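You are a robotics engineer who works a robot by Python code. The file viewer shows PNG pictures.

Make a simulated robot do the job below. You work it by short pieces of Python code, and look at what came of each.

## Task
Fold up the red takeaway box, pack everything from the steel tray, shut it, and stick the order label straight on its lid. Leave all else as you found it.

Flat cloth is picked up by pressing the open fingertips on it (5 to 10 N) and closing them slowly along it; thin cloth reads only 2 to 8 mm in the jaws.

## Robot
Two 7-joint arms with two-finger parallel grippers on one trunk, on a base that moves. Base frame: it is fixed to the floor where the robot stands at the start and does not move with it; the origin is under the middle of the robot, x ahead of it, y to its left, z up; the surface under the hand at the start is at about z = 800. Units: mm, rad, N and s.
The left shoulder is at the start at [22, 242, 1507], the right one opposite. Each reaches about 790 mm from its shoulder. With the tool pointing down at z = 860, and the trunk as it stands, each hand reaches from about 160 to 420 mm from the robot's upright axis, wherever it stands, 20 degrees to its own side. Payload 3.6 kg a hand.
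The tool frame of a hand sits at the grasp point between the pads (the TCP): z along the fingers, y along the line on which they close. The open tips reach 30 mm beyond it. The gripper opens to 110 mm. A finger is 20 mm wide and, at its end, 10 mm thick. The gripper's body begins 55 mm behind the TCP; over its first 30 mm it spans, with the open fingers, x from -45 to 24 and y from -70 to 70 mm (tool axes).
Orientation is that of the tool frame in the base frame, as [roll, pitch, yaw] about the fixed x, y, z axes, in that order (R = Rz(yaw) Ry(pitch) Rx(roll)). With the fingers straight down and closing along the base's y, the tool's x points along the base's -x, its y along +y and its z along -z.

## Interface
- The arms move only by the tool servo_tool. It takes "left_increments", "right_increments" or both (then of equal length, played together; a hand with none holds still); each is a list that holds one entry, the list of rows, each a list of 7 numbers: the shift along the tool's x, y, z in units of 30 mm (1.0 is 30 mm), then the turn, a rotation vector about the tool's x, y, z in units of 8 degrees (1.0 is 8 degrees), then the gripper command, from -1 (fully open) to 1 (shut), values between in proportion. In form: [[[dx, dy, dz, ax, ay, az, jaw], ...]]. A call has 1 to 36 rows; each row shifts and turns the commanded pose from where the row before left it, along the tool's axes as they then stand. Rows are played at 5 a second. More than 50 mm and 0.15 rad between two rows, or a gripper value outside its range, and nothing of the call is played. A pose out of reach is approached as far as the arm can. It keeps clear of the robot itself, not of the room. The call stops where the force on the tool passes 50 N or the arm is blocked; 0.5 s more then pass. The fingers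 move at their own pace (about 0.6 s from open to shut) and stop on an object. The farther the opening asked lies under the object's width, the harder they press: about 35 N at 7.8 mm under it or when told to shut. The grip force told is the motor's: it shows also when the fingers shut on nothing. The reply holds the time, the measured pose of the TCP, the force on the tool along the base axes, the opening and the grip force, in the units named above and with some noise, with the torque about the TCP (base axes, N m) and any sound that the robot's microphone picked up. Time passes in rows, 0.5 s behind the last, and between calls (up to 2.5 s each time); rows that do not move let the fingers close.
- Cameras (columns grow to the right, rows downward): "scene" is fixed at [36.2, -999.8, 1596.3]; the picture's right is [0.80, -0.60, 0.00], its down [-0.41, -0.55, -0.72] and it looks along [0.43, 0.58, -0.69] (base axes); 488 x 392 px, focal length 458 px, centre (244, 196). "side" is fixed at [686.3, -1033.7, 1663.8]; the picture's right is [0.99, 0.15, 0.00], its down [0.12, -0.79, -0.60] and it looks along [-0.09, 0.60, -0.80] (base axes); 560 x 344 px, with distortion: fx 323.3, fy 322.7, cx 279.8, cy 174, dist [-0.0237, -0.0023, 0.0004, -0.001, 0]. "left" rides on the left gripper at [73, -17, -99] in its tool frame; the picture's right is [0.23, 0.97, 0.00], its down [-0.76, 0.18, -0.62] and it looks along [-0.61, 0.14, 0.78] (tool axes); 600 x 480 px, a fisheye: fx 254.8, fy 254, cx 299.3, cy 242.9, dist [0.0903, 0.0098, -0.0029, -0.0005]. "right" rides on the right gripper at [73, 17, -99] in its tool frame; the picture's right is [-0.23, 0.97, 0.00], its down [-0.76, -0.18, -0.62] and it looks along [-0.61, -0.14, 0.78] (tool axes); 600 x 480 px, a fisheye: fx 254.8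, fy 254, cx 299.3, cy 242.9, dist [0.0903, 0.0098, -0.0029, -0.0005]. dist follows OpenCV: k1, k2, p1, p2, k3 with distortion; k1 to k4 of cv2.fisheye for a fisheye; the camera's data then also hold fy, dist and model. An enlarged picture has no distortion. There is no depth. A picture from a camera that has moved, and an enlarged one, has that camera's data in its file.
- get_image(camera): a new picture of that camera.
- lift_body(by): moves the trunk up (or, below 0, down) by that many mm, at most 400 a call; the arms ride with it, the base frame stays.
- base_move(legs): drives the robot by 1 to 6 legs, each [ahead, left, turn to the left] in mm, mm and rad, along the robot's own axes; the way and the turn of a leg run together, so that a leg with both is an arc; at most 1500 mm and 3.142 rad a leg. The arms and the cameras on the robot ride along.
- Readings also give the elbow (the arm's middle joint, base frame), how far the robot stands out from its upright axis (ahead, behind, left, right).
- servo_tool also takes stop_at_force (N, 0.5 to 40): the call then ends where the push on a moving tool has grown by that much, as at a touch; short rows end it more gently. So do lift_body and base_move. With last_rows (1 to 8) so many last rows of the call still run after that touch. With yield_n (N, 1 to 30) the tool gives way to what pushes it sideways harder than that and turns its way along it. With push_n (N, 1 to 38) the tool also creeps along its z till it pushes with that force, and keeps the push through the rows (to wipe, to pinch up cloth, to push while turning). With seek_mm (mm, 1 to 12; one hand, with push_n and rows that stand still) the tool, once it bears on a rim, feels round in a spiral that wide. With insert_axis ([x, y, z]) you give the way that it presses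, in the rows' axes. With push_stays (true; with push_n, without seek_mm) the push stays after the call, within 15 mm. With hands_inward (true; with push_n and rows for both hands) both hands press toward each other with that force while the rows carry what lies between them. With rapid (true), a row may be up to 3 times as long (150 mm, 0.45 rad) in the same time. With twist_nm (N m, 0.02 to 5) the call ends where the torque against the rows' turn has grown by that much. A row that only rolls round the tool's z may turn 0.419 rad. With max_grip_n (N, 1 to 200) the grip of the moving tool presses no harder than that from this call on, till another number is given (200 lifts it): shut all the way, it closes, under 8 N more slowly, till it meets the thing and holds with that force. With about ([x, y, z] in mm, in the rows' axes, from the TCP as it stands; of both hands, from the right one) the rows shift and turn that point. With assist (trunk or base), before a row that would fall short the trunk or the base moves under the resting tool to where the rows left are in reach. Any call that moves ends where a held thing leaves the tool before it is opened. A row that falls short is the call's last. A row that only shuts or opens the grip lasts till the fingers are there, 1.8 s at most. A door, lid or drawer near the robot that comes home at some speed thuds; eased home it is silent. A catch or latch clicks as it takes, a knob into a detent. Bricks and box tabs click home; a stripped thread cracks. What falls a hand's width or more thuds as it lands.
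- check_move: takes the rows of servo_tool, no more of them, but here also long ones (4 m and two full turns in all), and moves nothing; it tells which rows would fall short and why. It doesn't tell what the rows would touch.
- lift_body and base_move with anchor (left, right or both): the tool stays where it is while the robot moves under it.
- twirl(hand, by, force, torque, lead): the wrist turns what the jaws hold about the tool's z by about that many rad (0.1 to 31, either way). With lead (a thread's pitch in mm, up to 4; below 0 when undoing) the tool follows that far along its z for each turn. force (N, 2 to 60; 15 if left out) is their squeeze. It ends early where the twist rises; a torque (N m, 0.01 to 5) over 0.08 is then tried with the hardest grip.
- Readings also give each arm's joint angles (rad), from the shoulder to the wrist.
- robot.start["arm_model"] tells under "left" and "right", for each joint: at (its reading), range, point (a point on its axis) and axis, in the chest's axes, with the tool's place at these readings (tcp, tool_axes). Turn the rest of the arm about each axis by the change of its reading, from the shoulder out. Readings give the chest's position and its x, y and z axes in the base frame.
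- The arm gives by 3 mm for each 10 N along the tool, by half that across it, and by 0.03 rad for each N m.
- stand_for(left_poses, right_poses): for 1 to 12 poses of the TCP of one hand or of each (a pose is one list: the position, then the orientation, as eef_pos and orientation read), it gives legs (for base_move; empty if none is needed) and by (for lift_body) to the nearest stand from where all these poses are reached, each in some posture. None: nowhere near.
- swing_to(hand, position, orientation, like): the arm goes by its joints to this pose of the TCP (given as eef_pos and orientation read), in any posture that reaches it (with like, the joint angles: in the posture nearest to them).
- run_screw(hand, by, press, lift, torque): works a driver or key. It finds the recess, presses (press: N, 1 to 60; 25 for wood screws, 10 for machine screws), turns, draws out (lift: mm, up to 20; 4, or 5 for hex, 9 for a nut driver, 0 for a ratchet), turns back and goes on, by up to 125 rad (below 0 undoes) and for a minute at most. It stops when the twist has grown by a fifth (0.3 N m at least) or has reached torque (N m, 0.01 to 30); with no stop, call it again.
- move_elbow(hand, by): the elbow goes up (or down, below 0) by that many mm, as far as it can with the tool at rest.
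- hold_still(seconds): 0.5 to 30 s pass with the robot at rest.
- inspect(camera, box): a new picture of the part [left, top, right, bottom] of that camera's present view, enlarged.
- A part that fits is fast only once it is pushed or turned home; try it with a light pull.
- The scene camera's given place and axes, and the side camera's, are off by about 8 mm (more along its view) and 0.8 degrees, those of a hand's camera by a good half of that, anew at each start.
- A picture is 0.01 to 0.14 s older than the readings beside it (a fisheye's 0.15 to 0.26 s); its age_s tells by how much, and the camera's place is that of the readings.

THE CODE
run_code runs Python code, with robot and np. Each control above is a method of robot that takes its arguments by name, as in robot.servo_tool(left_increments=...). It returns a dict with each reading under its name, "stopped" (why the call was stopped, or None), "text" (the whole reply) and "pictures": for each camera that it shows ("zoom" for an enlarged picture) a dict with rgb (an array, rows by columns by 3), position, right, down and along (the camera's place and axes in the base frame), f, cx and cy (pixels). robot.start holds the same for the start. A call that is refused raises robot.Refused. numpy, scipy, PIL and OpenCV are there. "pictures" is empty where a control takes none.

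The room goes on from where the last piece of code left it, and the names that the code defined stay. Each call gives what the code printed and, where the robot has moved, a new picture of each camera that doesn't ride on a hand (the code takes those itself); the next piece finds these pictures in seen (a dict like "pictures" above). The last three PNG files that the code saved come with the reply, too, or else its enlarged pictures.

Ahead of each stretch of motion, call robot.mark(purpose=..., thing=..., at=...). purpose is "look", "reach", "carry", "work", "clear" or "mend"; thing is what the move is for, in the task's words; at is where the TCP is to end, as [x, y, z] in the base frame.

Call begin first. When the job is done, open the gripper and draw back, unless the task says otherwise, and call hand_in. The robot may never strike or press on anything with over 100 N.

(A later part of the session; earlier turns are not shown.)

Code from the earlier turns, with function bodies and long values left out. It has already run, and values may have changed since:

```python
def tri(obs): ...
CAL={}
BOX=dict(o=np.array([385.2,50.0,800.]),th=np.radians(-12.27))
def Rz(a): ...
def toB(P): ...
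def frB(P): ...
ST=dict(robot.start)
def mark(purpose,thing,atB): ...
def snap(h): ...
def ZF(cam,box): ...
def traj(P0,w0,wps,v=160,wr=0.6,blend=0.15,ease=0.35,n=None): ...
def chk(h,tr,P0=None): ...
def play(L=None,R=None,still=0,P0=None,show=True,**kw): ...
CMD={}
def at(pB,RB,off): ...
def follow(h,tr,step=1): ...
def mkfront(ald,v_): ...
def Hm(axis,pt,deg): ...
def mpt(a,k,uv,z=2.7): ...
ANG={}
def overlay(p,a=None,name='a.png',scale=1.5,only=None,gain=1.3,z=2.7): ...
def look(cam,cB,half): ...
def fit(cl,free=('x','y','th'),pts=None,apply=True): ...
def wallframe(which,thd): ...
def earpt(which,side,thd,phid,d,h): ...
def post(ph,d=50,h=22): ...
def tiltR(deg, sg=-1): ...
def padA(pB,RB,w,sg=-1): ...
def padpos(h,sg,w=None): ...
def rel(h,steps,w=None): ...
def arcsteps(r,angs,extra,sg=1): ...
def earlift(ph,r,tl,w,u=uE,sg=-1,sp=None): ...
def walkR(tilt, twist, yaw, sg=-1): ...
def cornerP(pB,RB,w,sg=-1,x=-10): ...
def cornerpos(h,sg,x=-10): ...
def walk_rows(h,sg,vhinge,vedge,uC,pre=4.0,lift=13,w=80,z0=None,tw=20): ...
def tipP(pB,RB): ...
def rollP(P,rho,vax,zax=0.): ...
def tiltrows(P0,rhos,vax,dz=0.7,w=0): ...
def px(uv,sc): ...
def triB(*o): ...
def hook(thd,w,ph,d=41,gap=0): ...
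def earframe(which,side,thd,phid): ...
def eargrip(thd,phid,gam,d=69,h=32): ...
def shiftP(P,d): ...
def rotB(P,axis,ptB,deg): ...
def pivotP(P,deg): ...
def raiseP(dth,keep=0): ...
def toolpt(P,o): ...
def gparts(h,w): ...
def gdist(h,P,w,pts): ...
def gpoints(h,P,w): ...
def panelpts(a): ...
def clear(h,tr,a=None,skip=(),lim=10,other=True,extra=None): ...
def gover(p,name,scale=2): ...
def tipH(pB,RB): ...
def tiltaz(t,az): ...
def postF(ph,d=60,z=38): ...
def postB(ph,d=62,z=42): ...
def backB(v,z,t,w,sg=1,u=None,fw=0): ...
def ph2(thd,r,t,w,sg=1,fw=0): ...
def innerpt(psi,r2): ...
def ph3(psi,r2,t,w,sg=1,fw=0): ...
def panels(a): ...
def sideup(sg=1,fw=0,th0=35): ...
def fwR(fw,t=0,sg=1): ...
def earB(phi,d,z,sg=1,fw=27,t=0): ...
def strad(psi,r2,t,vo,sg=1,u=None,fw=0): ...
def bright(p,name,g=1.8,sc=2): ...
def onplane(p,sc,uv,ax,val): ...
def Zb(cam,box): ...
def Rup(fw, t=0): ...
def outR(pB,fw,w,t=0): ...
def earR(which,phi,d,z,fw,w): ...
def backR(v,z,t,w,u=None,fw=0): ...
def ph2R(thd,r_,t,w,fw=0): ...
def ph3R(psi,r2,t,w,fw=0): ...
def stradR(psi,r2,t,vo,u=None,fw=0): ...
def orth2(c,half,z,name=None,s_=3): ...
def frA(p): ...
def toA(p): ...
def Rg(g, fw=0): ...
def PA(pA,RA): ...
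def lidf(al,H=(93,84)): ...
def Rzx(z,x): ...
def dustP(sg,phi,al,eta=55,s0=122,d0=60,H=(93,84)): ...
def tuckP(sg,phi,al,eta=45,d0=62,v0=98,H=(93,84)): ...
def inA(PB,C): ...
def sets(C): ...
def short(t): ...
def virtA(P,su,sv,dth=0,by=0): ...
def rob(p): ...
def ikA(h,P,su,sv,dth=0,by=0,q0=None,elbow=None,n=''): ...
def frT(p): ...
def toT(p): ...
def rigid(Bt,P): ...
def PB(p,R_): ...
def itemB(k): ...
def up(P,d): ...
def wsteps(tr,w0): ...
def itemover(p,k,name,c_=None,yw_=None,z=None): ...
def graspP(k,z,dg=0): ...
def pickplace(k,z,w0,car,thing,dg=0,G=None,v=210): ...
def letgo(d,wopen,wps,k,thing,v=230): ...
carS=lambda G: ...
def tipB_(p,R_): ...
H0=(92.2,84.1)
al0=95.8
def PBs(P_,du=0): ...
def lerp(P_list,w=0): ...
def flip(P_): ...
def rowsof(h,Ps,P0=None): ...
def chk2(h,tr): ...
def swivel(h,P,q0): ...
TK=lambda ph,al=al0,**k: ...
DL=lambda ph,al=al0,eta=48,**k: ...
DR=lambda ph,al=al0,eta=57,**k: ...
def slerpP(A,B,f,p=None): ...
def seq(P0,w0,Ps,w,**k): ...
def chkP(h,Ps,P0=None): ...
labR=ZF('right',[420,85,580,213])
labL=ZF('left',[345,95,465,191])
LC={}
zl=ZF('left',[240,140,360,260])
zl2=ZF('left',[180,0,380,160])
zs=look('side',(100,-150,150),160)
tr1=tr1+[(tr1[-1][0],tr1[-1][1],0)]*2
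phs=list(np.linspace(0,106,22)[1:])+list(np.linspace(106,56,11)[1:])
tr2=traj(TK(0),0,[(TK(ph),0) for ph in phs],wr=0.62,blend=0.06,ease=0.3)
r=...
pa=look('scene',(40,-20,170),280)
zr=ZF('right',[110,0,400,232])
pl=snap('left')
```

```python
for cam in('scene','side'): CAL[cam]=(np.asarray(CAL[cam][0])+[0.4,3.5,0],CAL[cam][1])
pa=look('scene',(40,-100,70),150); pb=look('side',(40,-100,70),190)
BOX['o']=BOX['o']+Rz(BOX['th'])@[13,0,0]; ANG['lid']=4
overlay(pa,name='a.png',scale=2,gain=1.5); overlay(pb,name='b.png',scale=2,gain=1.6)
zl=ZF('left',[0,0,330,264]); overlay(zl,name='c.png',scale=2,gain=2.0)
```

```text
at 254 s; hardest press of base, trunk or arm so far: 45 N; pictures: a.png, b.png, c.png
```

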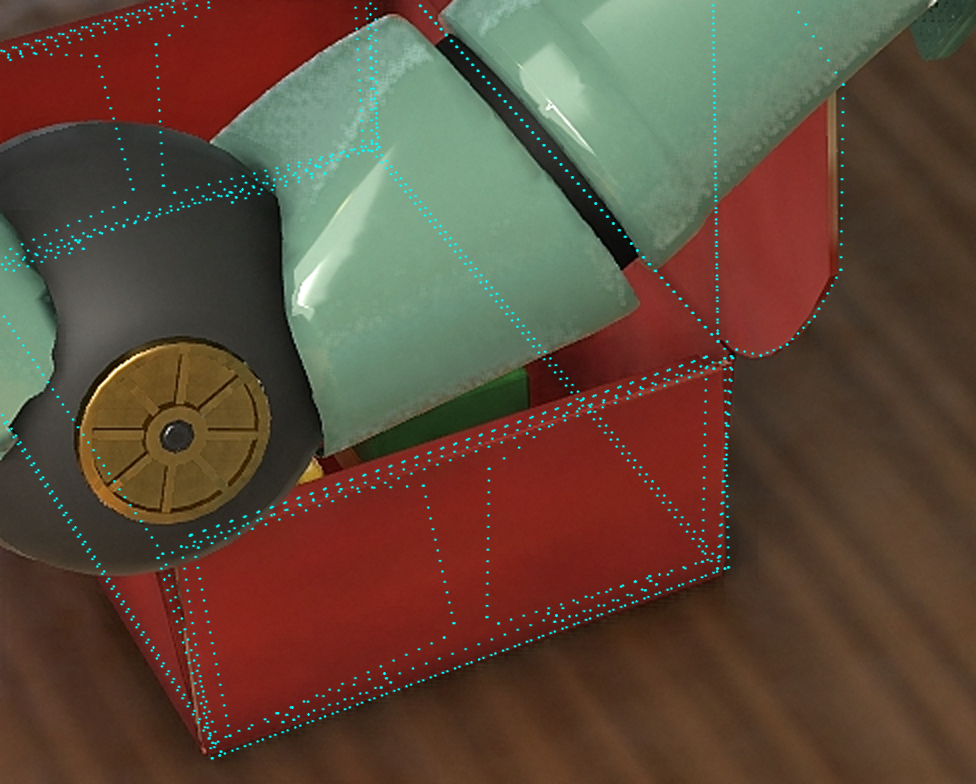

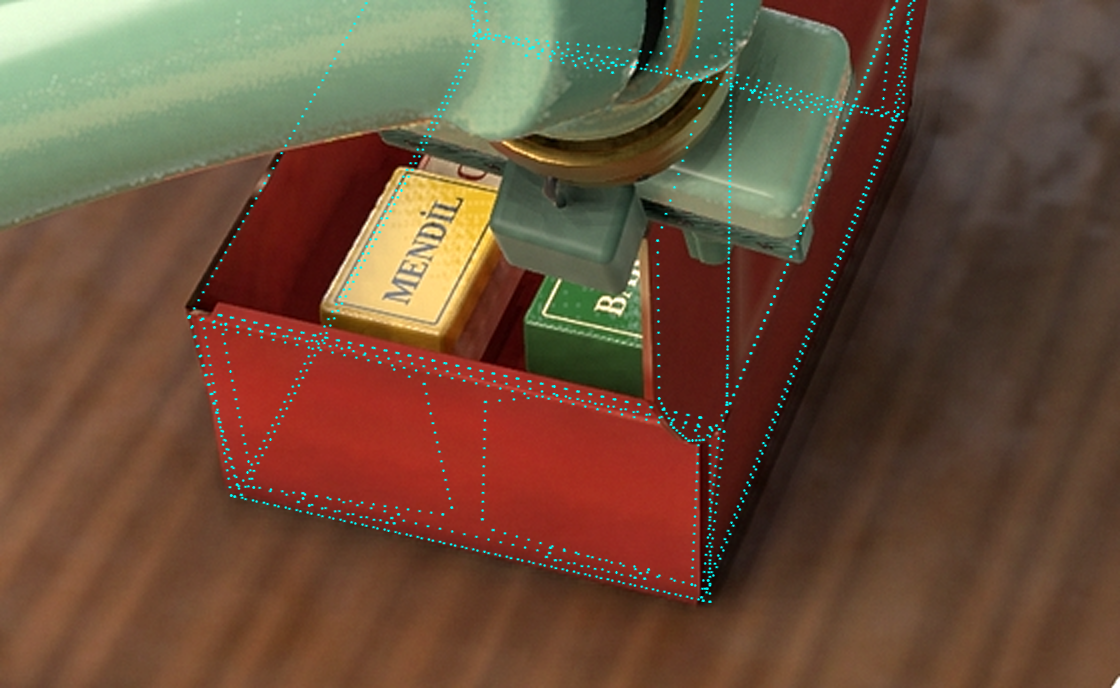

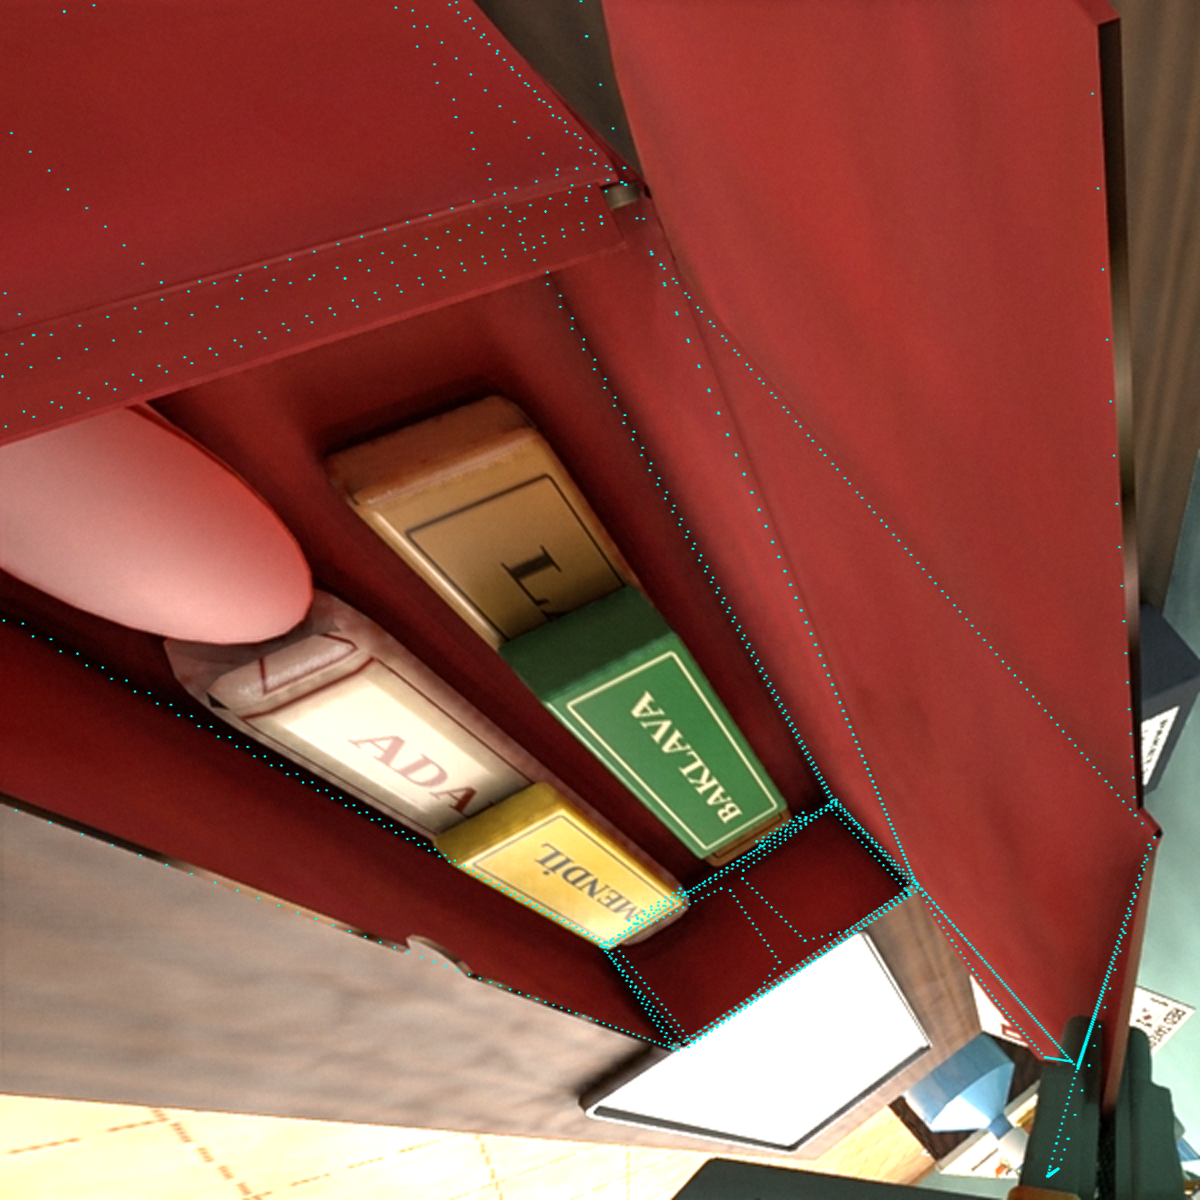

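```python
cl=[(pb,2,'oR',(-88,-133,0),(229,497)),(pb,2,'oR',(88,-133,0),(697,602)),(pb,2,'oR',(88,-217,0),(700,441)),
    (pa,2,'oR',(88,-133,0),(729,570)),(pa,2,'oR',(88,-217,0),(725,362)),(pa,2,'oR',(-88,-133,0),(205,752)),
    (zl,2,'oL',(88,217,0),(615,168)),(zl,2,'iL',(83.5,223,0),(625,243)),(pb,2,'front',(-169,-130.5,0),(187,308)),
    (zr,2,'front',(-169,-130.5,0),(460,973)),(zr,2,'dR',(305.5,-195.5,2.7),(784,1027)),(zl,2,'dL',(305.5,195.5,2.7),(1098,25)),(zl,2,'lid',(338.5,122,2.7),(1150,836)),(zl,2,'lid',(169,122,2.7),(668,232))]
fit(cl,free=('x','y','th','front','back','lid'))
def lidstate():
    global H0,al0
    Hh=mpt(ANG,'lid',(169,0),1.35); Tp=mpt(ANG,'lid',(338.5,0),1.35); H0=(Hh[0],Hh[2]); al0=np.degrees(np.arctan2(Tp[2]-Hh[2],-(Tp[0]-Hh[0]))); print('H0',np.round(H0,1),'al0',round(al0,1))
lidstate(); print(toT(BOX['o']),np.degrees(BOX['th']),ANG)
overlay(zr,name='a.png',scale=2,gain=1.8); overlay(zl,name='b.png',scale=2,gain=2.0)
```

```text
fit {'x': 0.59, 'y': 1.36, 'th': -1.02, 'front': 85.17, 'back': 83.62, 'lid': 8.24} res [1.5 2.3 3.  1.4 1.  2.3 1.7 0.8 0.7 1.4 0.5 1.7 0.3 1.7]
H0 [95.2 83.8] al0 88.1
[ 129.603 -147.49     0.   ] -8.98332484765236 {'front': np.float64(85.16693457699543), 'eFR': 90, 'eBR': 90, 'back': np.float64(83.62352208321103), 'lid': np.float64(8.243386838116553), 'eFL': 90, 'eBL': 90, 'rho': 0, 'oR': 90, 'oL': 90, 'iL': 180, 'iR': 180, 'tuck': 56}
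at 254 s; hardest press of base, trunk or arm so far: 45 N; pictures: a.png, b.png
```

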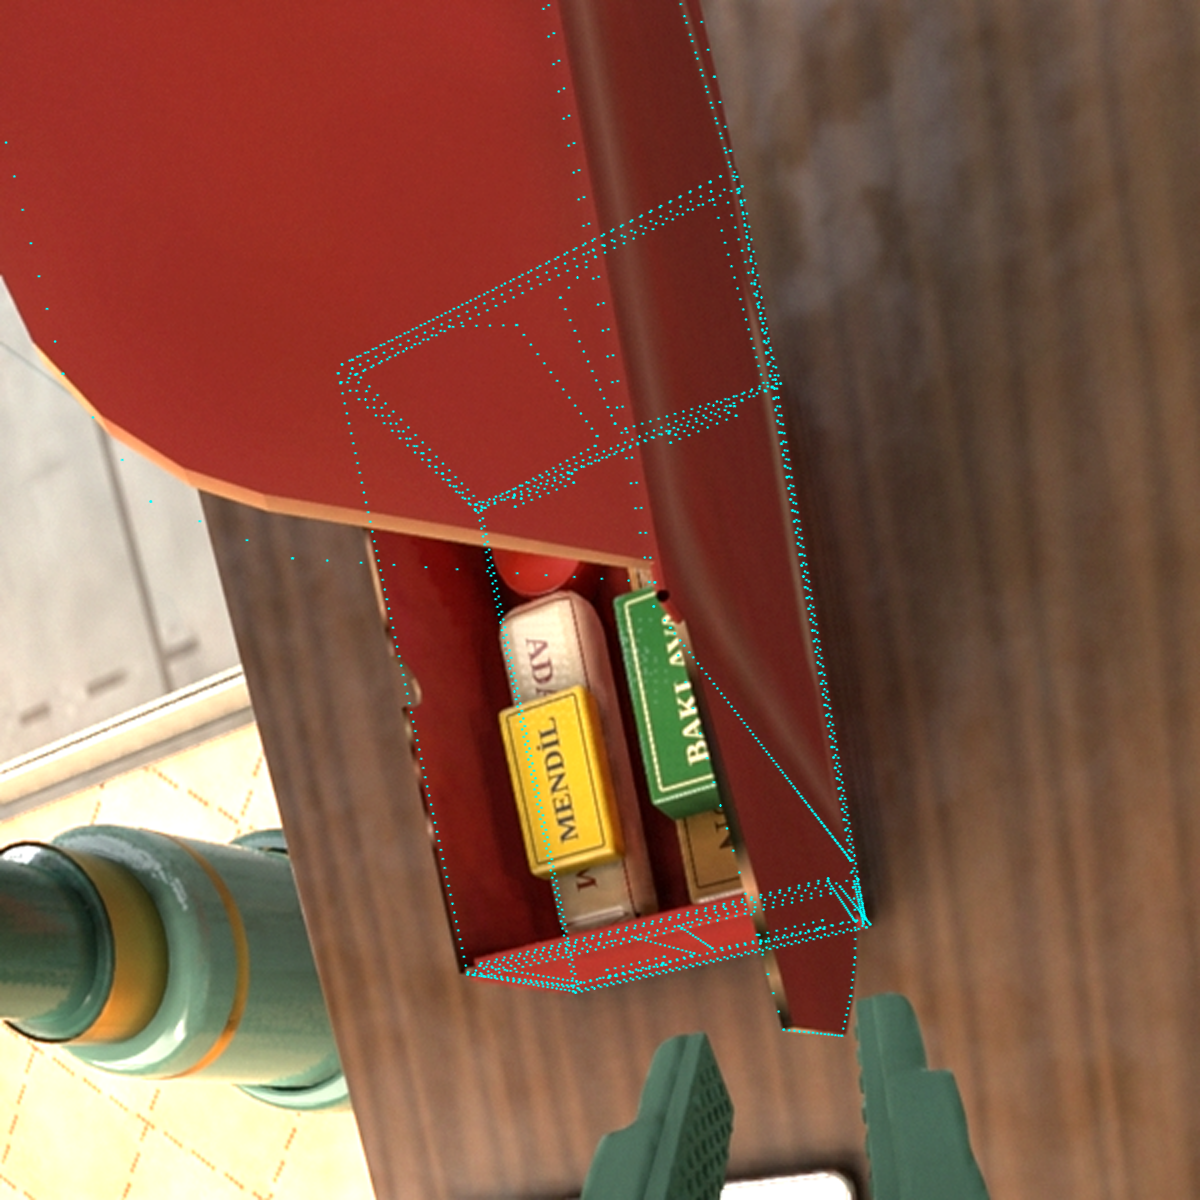

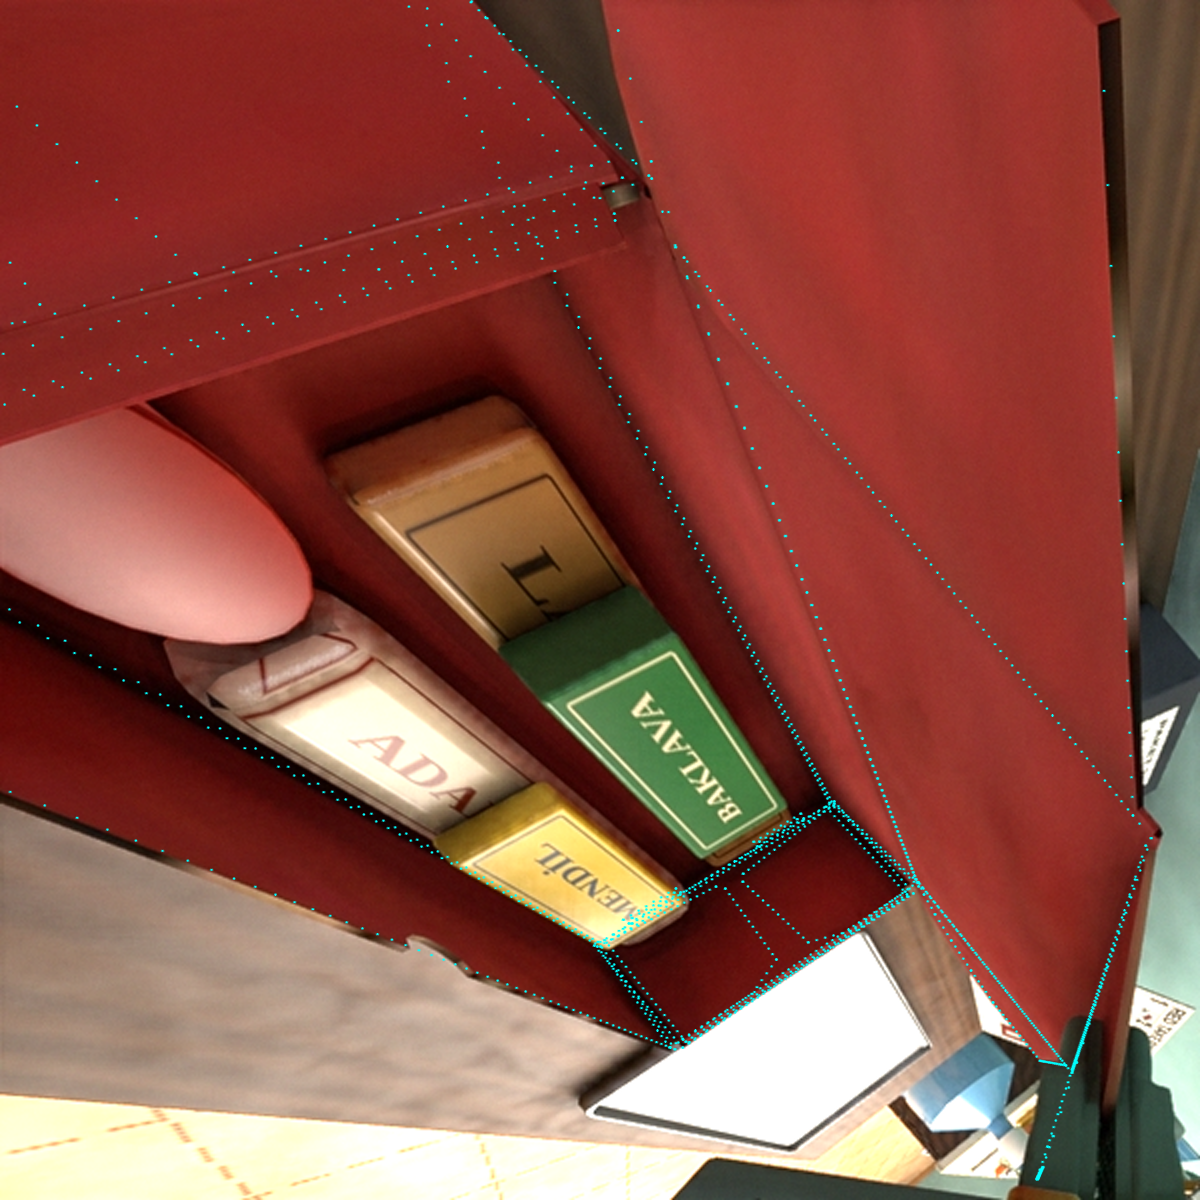

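```python
TK=lambda ph,al=None,**k: PB(*flip(tuckP(1,ph,al0 if al is None else al,H=H0,**k)))
DL=lambda ph,al=None,eta=48,**k: PB(*flip(dustP(1,ph,al0 if al is None else al,eta,H=H0,**k)))
DR=lambda ph,al=None,eta=57,**k: PB(*dustP(-1,ph,al0 if al is None else al,eta,H=H0,**k))
ANG['tuck']=48
C0=CMD['left']; preL=up(DL(0),66); w1=up(C0,58)
trL=[(C0[0],C0[1],28)]*1+traj(C0,28,[(w1,28),(slerpP(w1,preL,0.6,(55,212,298)),28),(preL,28)],v=170,wr=0.6,blend=0.15)
chk('left',trL); b=clear('left',trL[2:],lim=25)
follow('left',trL+[DL(0)+(0,)]+[DL(ph)+(0,) for ph in (23,46,69,92)]+[DL(92,al)+(0,) for al in (75,62)],1)
if 'every row' in chk('left',trL) and min(v[0] for v in b.values())>3:
    mark('reach','left dust flap of the lid',toB(preL[0]))
    r=play(L=trL,P0={'left':C0})
    pl=snap('left'); overlay(pl,name='a.png',scale=2,gain=1.6)
    zr=ZF('right',[110,0,400,232]); overlay(zr,name='b.png',scale=2,gain=1.8)
    pa=look('scene',(40,0,170),280); overlay(pa,name='c.png',scale=2,gain=1.3)
```

```text
left 12 rows: every row is in reach
left clearances: {'tuck': (10.5, 'tip-', 1.5), 'dL': (20.1, 'tip-', 10)}
1 [ 0.34  0.52 -0.32  2.04  1.36 -1.2  -1.07] 0.0 elb [-294.  353.  261.] wr [-59. 230. 378.]
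2 [ 0.33  0.55 -0.31  2.06  1.38 -1.2  -1.06] 0.0 elb [-298.  359.  264.] wr [-64. 236. 382.]
3 [ 0.3   0.61 -0.26  2.12  1.44 -1.22 -1.04] 0.0 elb [-308.  378.  272.] wr [-76. 254. 394.]
4 [ 0.3   0.68 -0.23  2.13  1.53 -1.24 -1.  ] 0.0 elb [-312.  397.  286.] wr [-79. 274. 406.]
5 [ 0.35  0.74 -0.24  2.07  1.65 -1.3  -0.95] 0.0 elb [-303.  411.  301.] wr [-65. 291. 414.]
6 [ 0.42  0.78 -0.28  1.98  1.77 -1.37 -0.91] 0.0 elb [-290.  420.  317.] wr [-44. 307. 420.]
7 [ 0.51  0.81 -0.33  1.87  1.88 -1.46 -0.87] 0.0 elb [-276.  425.  331.] wr [-22. 323. 424.]
8 [ 0.6   0.82 -0.39  1.75  1.99 -1.55 -0.83] 0.0 elb [-261.  426.  342.] wr [  2. 336. 425.]
9 [ 0.69  0.8  -0.47  1.62  2.07 -1.65 -0.79] 0.0 elb [-243.  420.  350.] wr [ 28. 344. 419.]
10 [ 0.78  0.76 -0.54  1.47  2.14 -1.74 -0.75] 0.0 elb [-223.  410.  357.] wr [ 55. 349. 409.]
11 [ 0.85  0.72 -0.6   1.33  2.19 -1.82 -0.73] 0.0 elb [-206.  399.  362.] wr [ 77. 352. 400.]
12 [ 0.87  0.7  -0.62  1.27  2.21 -1.85 -0.72] 0.0 elb [-200.  395.  364.] wr [ 85. 353. 396.]
13 [ 0.81  0.59 -0.63  1.24  2.06 -1.74 -0.79] 0.0 elb [-197.  366.  337.] wr [ 87. 309. 347.]
14 [ 0.58  0.72 -0.57  1.64  1.74 -1.36 -0.41] 0.0 elb [-254.  401.  319.] wr [ 14. 294. 345.]
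15 [ 0.42  0.75 -0.56  1.92  1.25 -1.2   0.18] 0.0 elb [-289.  407.  304.] wr [-48. 252. 343.]
16 [ 0.32  0.59 -0.55  2.08  0.8  -1.43  0.79] 0.0 elb [-304.  366.  265.] wr [-88. 189. 341.]
17 [ 0.28  0.31 -0.58  2.08  0.48 -1.77  1.22] 0.0 elb [-306.  285.  229.] wr [-100.  115.  341.]
18 [ 0.13  0.43 -0.7   2.13  0.06 -1.43  1.31] 0.0 elb [-352.  318.  229.] wr [-154.  115.  290.]
19 [ 0.01  0.48 -0.78  2.04 -0.46 -1.14  1.53] 0.0 elb [-389.  329.  231.] wr [-193.  115.  228.]
left 12 rows: every row is in reach
t 257.5 stopped: None
  > left joints allow a turn about the tool's z of: [2.793, -4.014]
  > hardest press of base, trunk or arm so far: 45 N
  > stops so far: 1
  left B [ 87.  224.3 254.2] z [ 0.016 -0.673 -0.74 ] y [ 0.999 -0.01   0.032] F [0.  0.5 0.2] w 28.3 g 0.0
  right B [  99.5 -221.2  264.2] z [-0.095  0.543 -0.834] y [ 0.994  0.013 -0.104] F [-1.1  0.3  0.1] w 28.0 g 0.0
   left err [-2.7 -1.9 -0.6]
at 258 s; hardest press of base, trunk or arm so far: 45 N; pictures: scene, side, a.png, b.png, c.png
```

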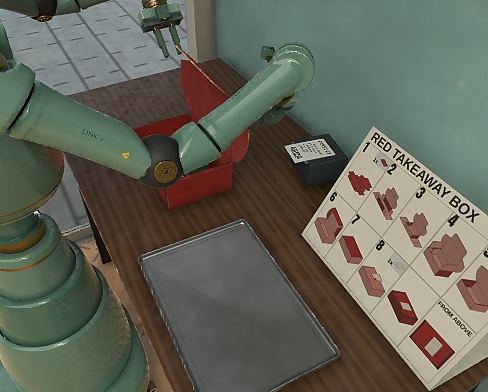

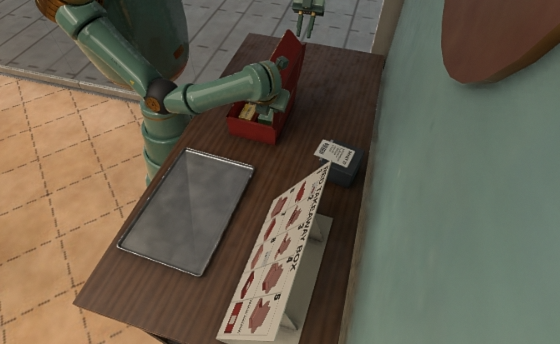

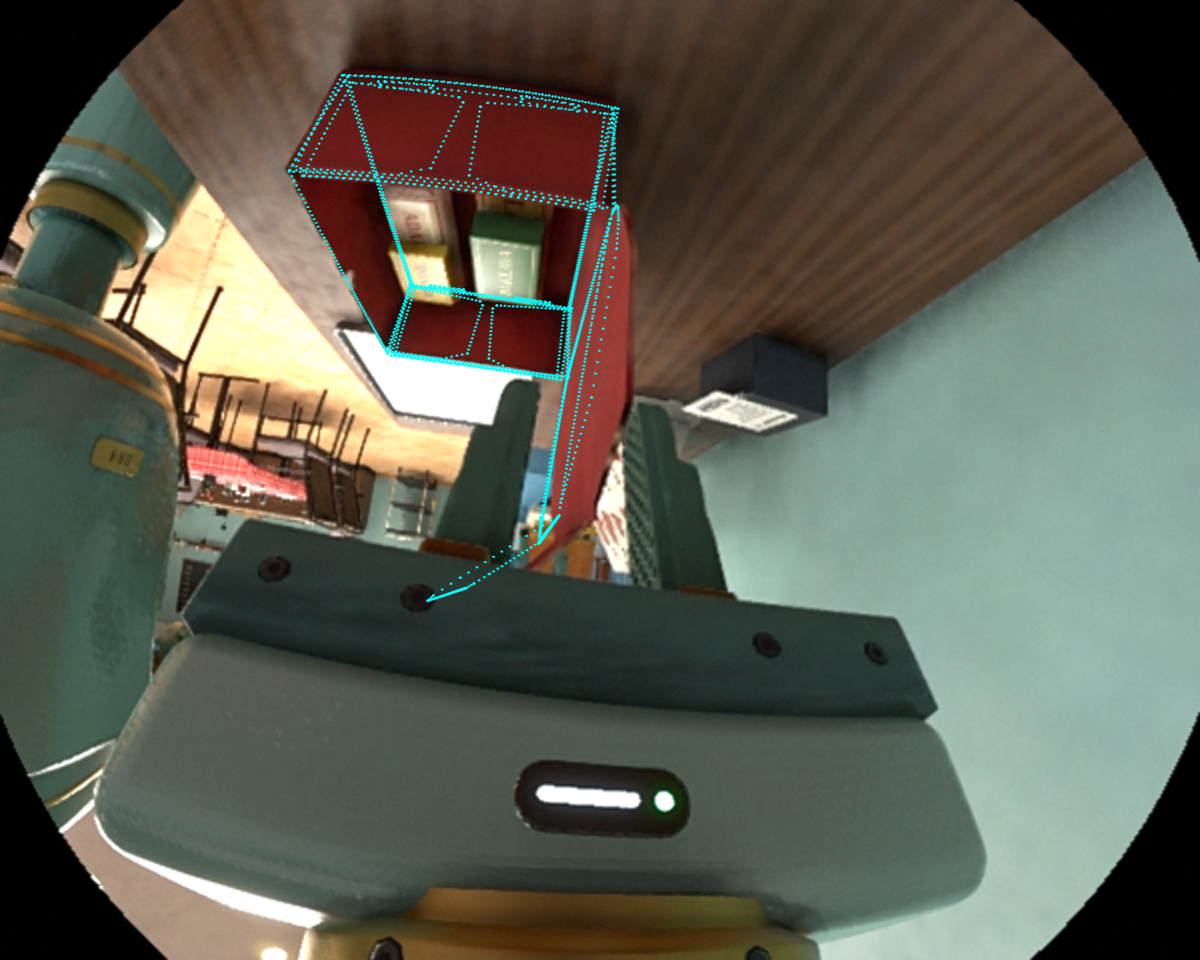

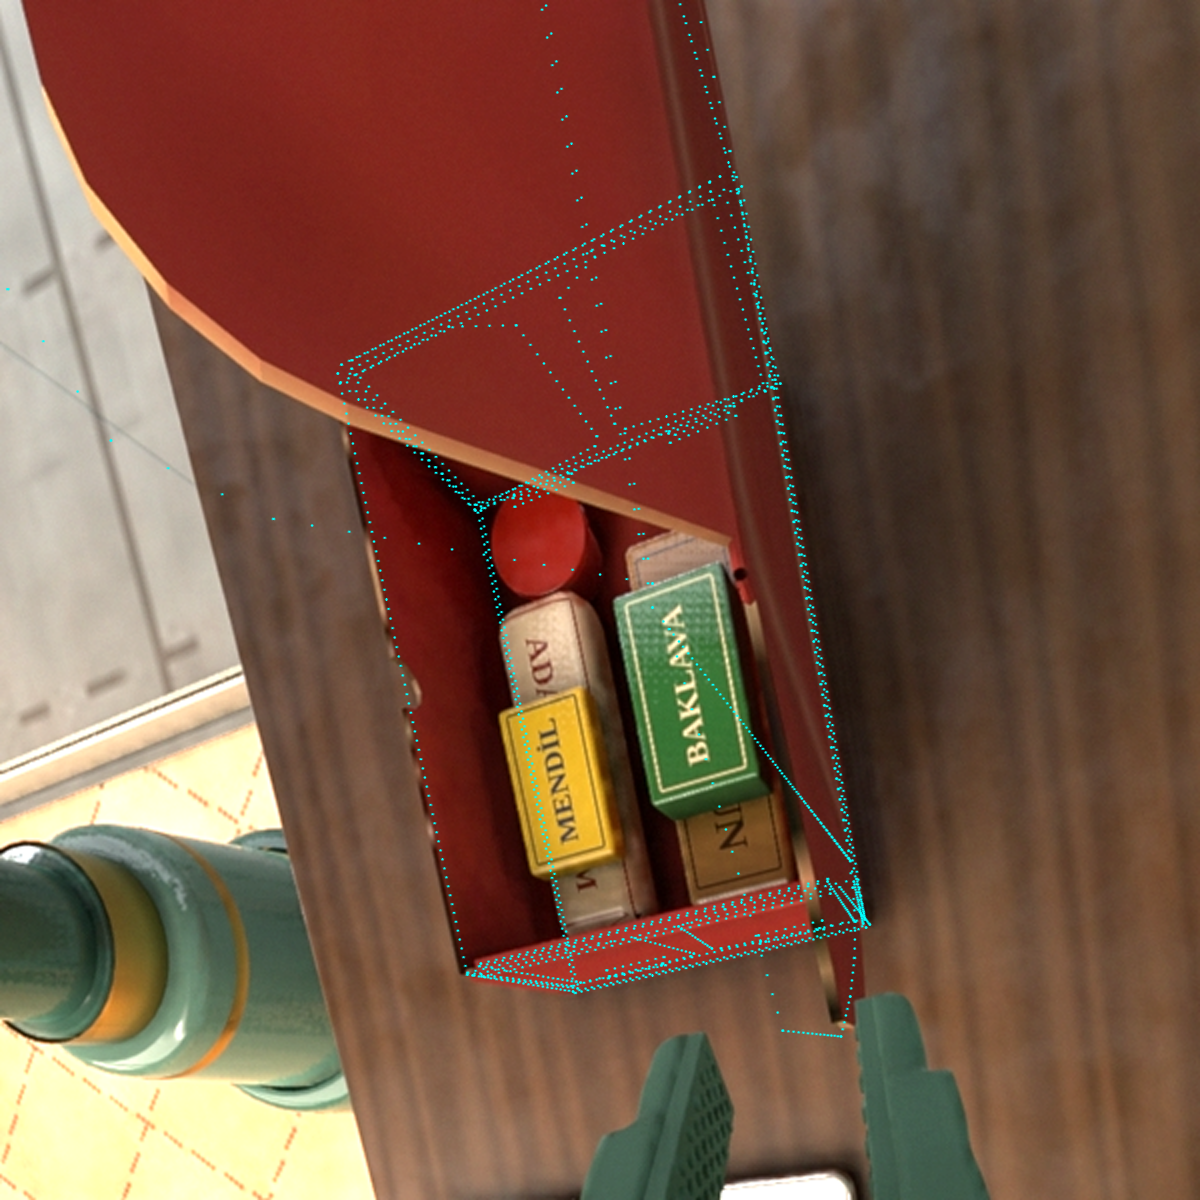

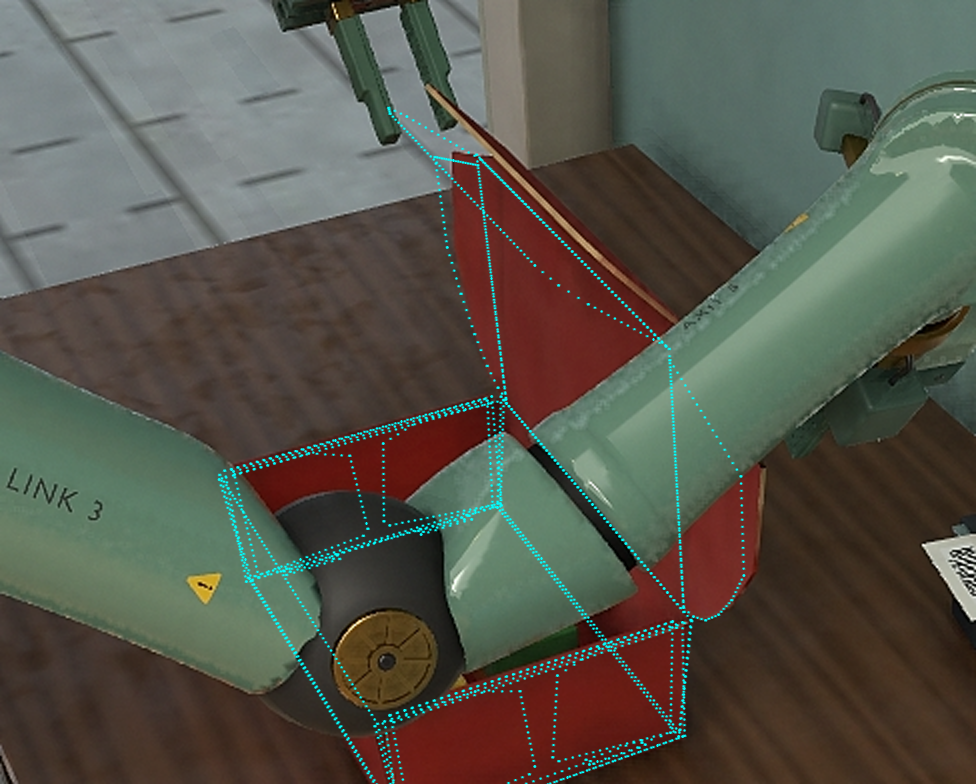

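```python
cl=[(zr,2,'dR',(305.5,-195.5,2.7),(834,1022)),(zr,2,'tuck',(393,-117.5,2.7),(261,383)),(zr,2,'tuck',(340,-117.5,2.7),(727,545)),
    (pa,2,'tuck',(415.5,97,1.35),(428,88)),(pa,2,'dL',(305.5,195.5,2.7),(453,153)),(pa,2,'dR',(305.5,-195.5,2.7),(760,466))]
fit(cl,free=('lid','tuck')); lidstate()
zl=ZF('left',[130,20,400,300]); overlay(zl,name='a.png',scale=2,gain=2.0)
overlay(zr,name='b.png',scale=2,gain=1.8)
pb=look('side',(60,0,200),260); overlay(pb,name='c.png',scale=2,gain=1.6)
```

```text
fit {'lid': 3.7, 'tuck': 43.04} res [1.4 8.4 2.5 1.5 1.3 1.9]
H0 [95.2 83.8] al0 92.7
at 258 s; hardest press of base, trunk or arm so far: 45 N; pictures: a.png, b.png, c.png
```

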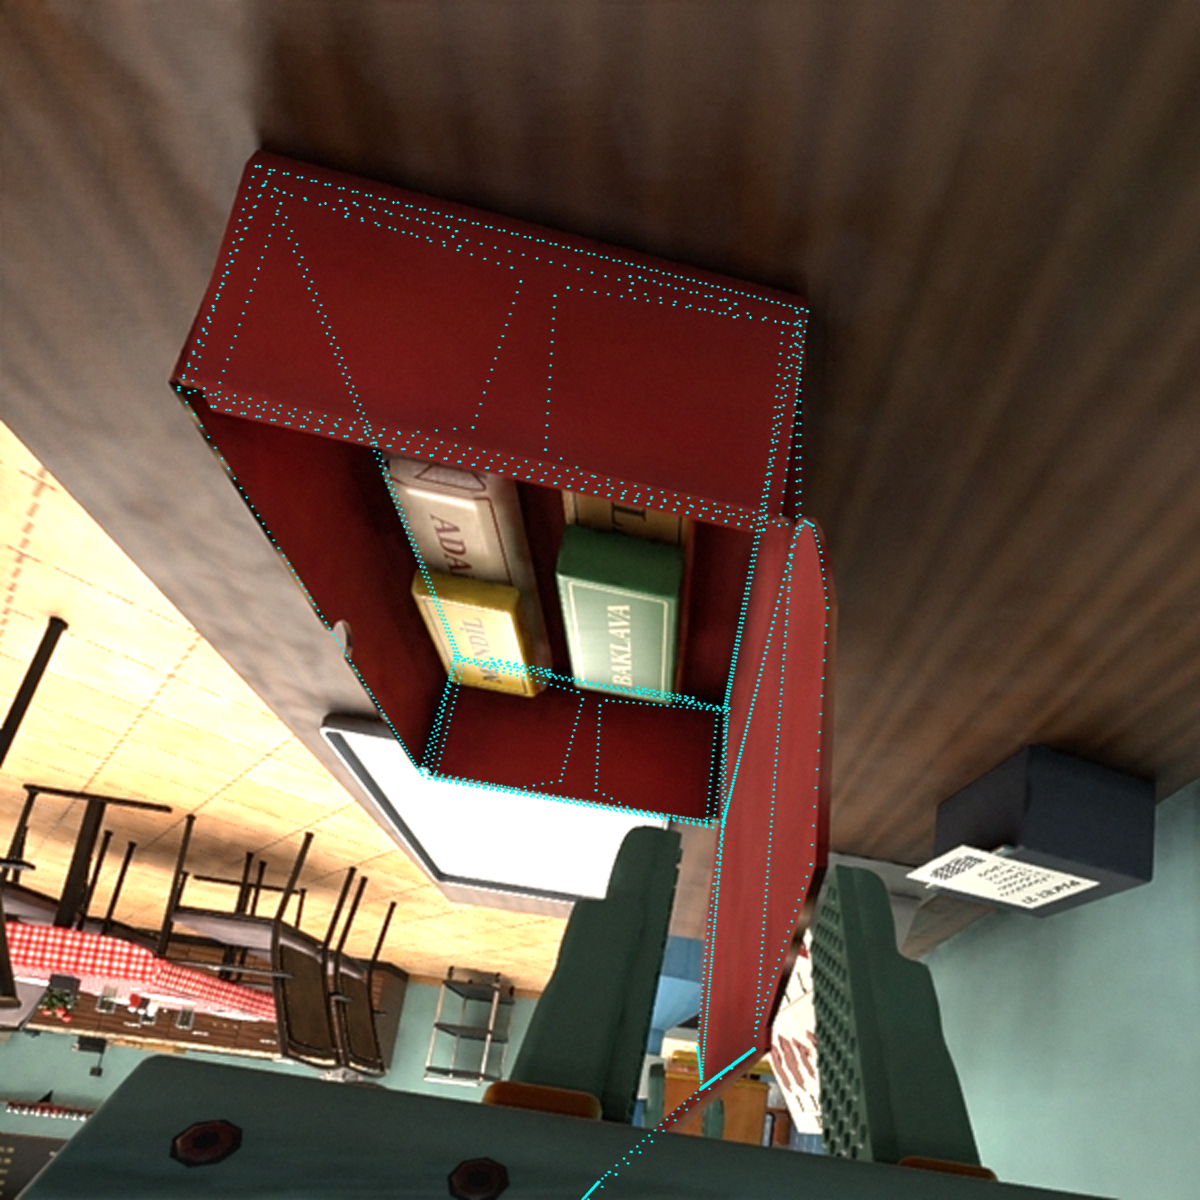

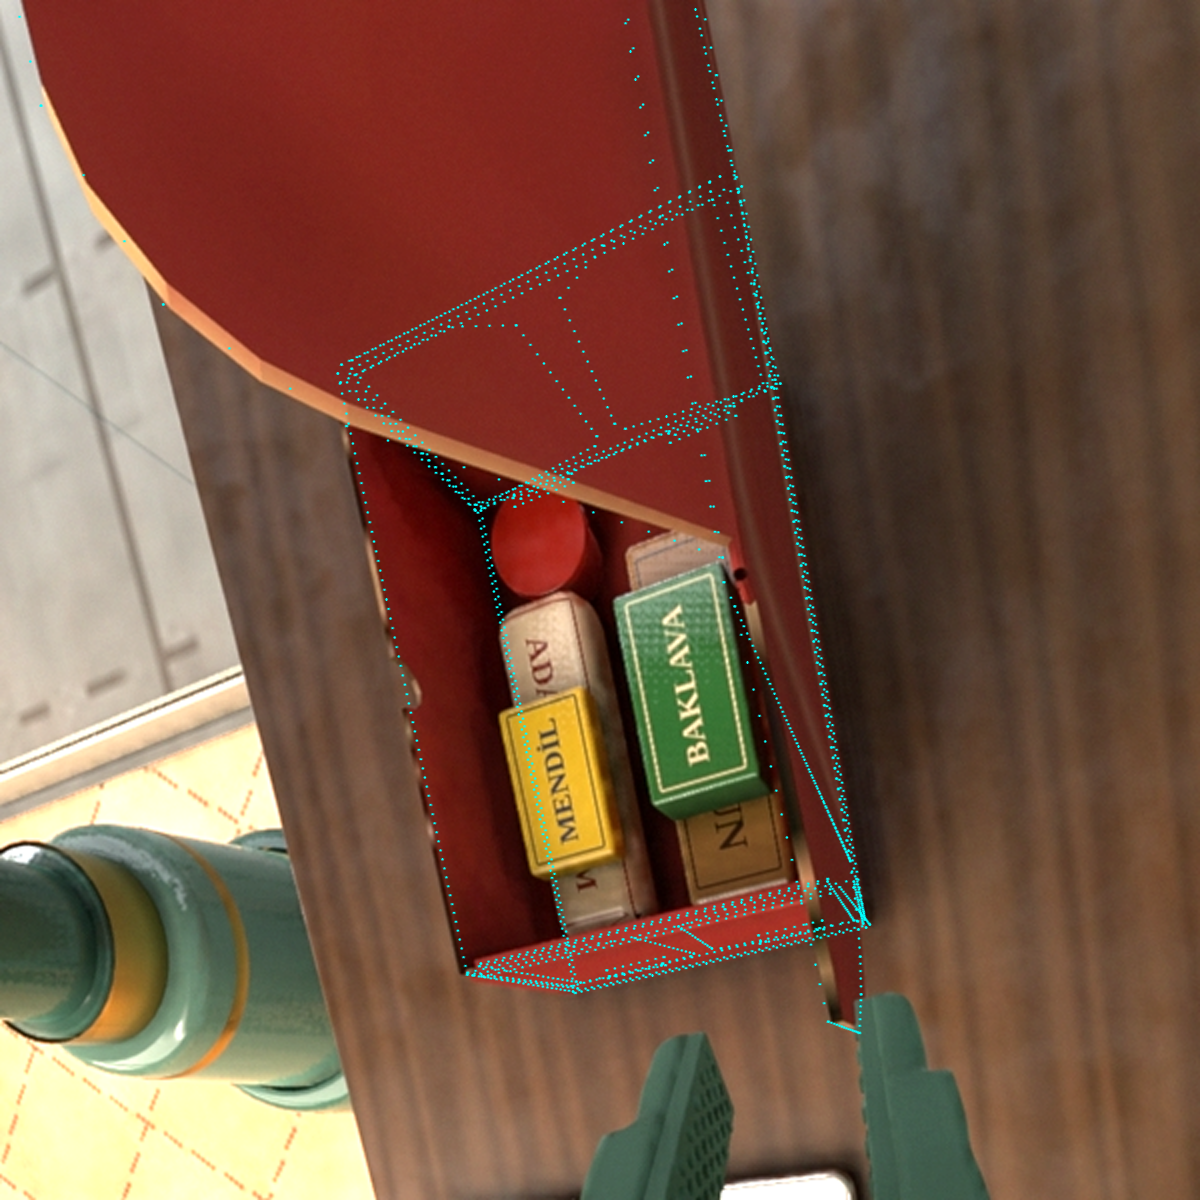

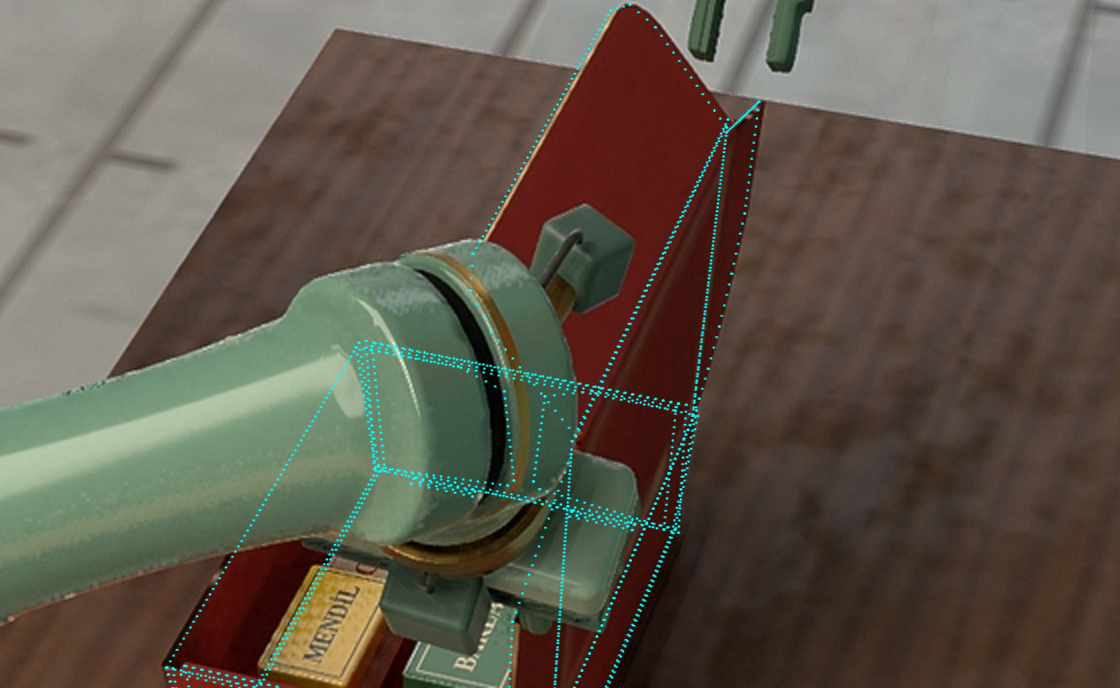

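```python
ANG['lid']=3.3; ANG['tuck']=42; lidstate()
def foldseq(F,phE=96,alE=58,n1=23,n2=10,**k):
    return [F(ph,**k) for ph in np.linspace(0,phE,n1+1)[1:]]+[F(phE,al,**k) for al in np.linspace(al0,alE,n2+1)[1:]]
for eta in (52,57,62):
    print(eta); chkP('right',[up(DR(0,eta=eta),30),DR(0,eta=eta)]+foldseq(DR,eta=eta))
chkP('left',[up(DL(0),30),DL(0)]+foldseq(DL))
def angs(al=None,**k):
    a=dict(ANG,**k)
    if al is not None: a['lid']=ANG['lid']+(al0-al)
    return a
for ph,al in ((30,None),(60,None),(96,None),(96,75),(96,58),(96,50)):
    a=angs(al,dL=ph,dR=ph); print(ph,al)
    clear('left',[DL(ph,al)+(2.7,)],a=a,skip=('dL',),lim=25,other=False); clear('right',[DR(ph,al)+(2.7,)],a=a,skip=('dR',),lim=25,other=False)
print(rob(frB((0,0,0))),ST['stands out'])
```

```text
H0 [95.2 83.8] al0 93.1
52
   right 35 right hand would fall short: row 10 (row 10: the arm would meet the robot's body; short by 4.0 mm and 0.07 rad; another posture of the arm reaches the last pose; with assist the robot looks for a place from which the rows are in reach)
57
   right 35 every row is in reach
62
   right 35 every row is in reach
   left 35 every row is in reach
30 None
left clearances: {}
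right clearances: {}
60 None
left clearances: {}
right clearances: {}
96 None
left clearances: {}
right clearances: {'tuck': (21.2, 'cam', 1)}
96 75
left clearances: {}
right clearances: {'tuck': (21.2, 'cam', 1)}
96 58
left clearances: {}
right clearances: {'tuck': (21.2, 'cam', 1)}
96 50
left clearances: {}
right clearances: {'tuck': (21.2, 'cam', 1)}
[431.  33.   0.] [605.0, 317.0, 506.0, 356.0]
at 258 s; hardest press of base, trunk or arm so far: 45 N; pictures: scene, side
```

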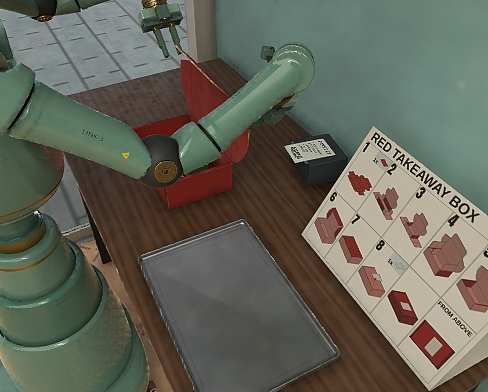

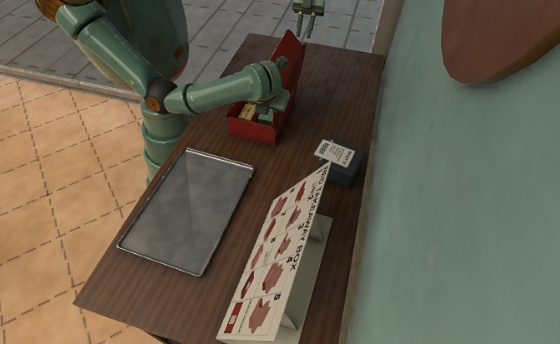

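```python
ETA=59
gL=shiftP(DL(0),(1.5,1.2,0)); gR=shiftP(DR(0,eta=ETA),(1.5,0,-1))
trL=traj(CMD['left'],28,[(up(gL,60),28),(gL,28)],v=110,blend=0.08,ease=0.3); trR=traj(CMD['right'],28,[(up(gR,52),28),(gR,28)],v=110,blend=0.08,ease=0.3,n=len(trL))
clear('left',trL,other=False,lim=20);clear('right',trR,other=False,lim=20)
trL+= [(gL[0],gL[1],0)]*2; trR+=[(gR[0],gR[1],0)]*2
mark('reach','both dust flaps of the lid',toB(gR[0]))
r=play(L=trL,R=trR,P0=dict(CMD),max_grip_n=14)
print(ST['left_joint angles'],ST['right_joint angles'],rob(ST['right_elbow']))
chkP('right',[DR(0,eta=ETA)]+foldseq(DR,eta=ETA)); chkP('left',[DL(0)]+foldseq(DL))
zr=ZF('right',[110,0,400,232]); overlay(zr,name='b.png',scale=2,gain=1.8)
zl=ZF('left',[130,0,400,280]); overlay(zl,name='a.png',scale=2,gain=2.0)
```

```text
left clearances: {'dL': (11.2, 'fin-', 5)}
right clearances: {'dR': (11.1, 'fin-', 5)}
t 261.0 stopped: None
  > left_mean force: [0.24, -0.55, -0.06]
  > right_mean force: [-0.79, 1.31, 2.03]
  > left joints allow a turn about the tool's z of: [2.443, -4.014]
  > right joints allow a turn about the tool's z of: [5.934, -0.698]
  > hardest press of base, trunk or arm so far: 45 N
  > stops so far: 1
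  left B [100.2 183.9 205.1] z [-0.045 -0.67  -0.741] y [ 0.998 -0.007 -0.055] F [ 0.3  0.1 -0.2] w 2.4 g 14.7
  right B [ 101.3 -180.2  207.7] z [-0.048  0.518 -0.854] y [ 0.998 -0.001 -0.057] F [-1.   0.   2.5] w 2.6 g 15.1
   left err [-3.   0.7 -0.6]
   right err [-2.   1.8  3. ]
[0.888, 0.548, -0.679, 1.096, 2.128, -1.82, -0.763] [0.737, -0.017, 0.049, 1.253, 2.674, 2.529, -2.377] [ 259. -236.  291.]
   right 34 every row is in reach
   left 34 every row is in reach
at 261 s; hardest press of base, trunk or arm so far: 45 N; pictures: scene, side, b.png, a.png
```

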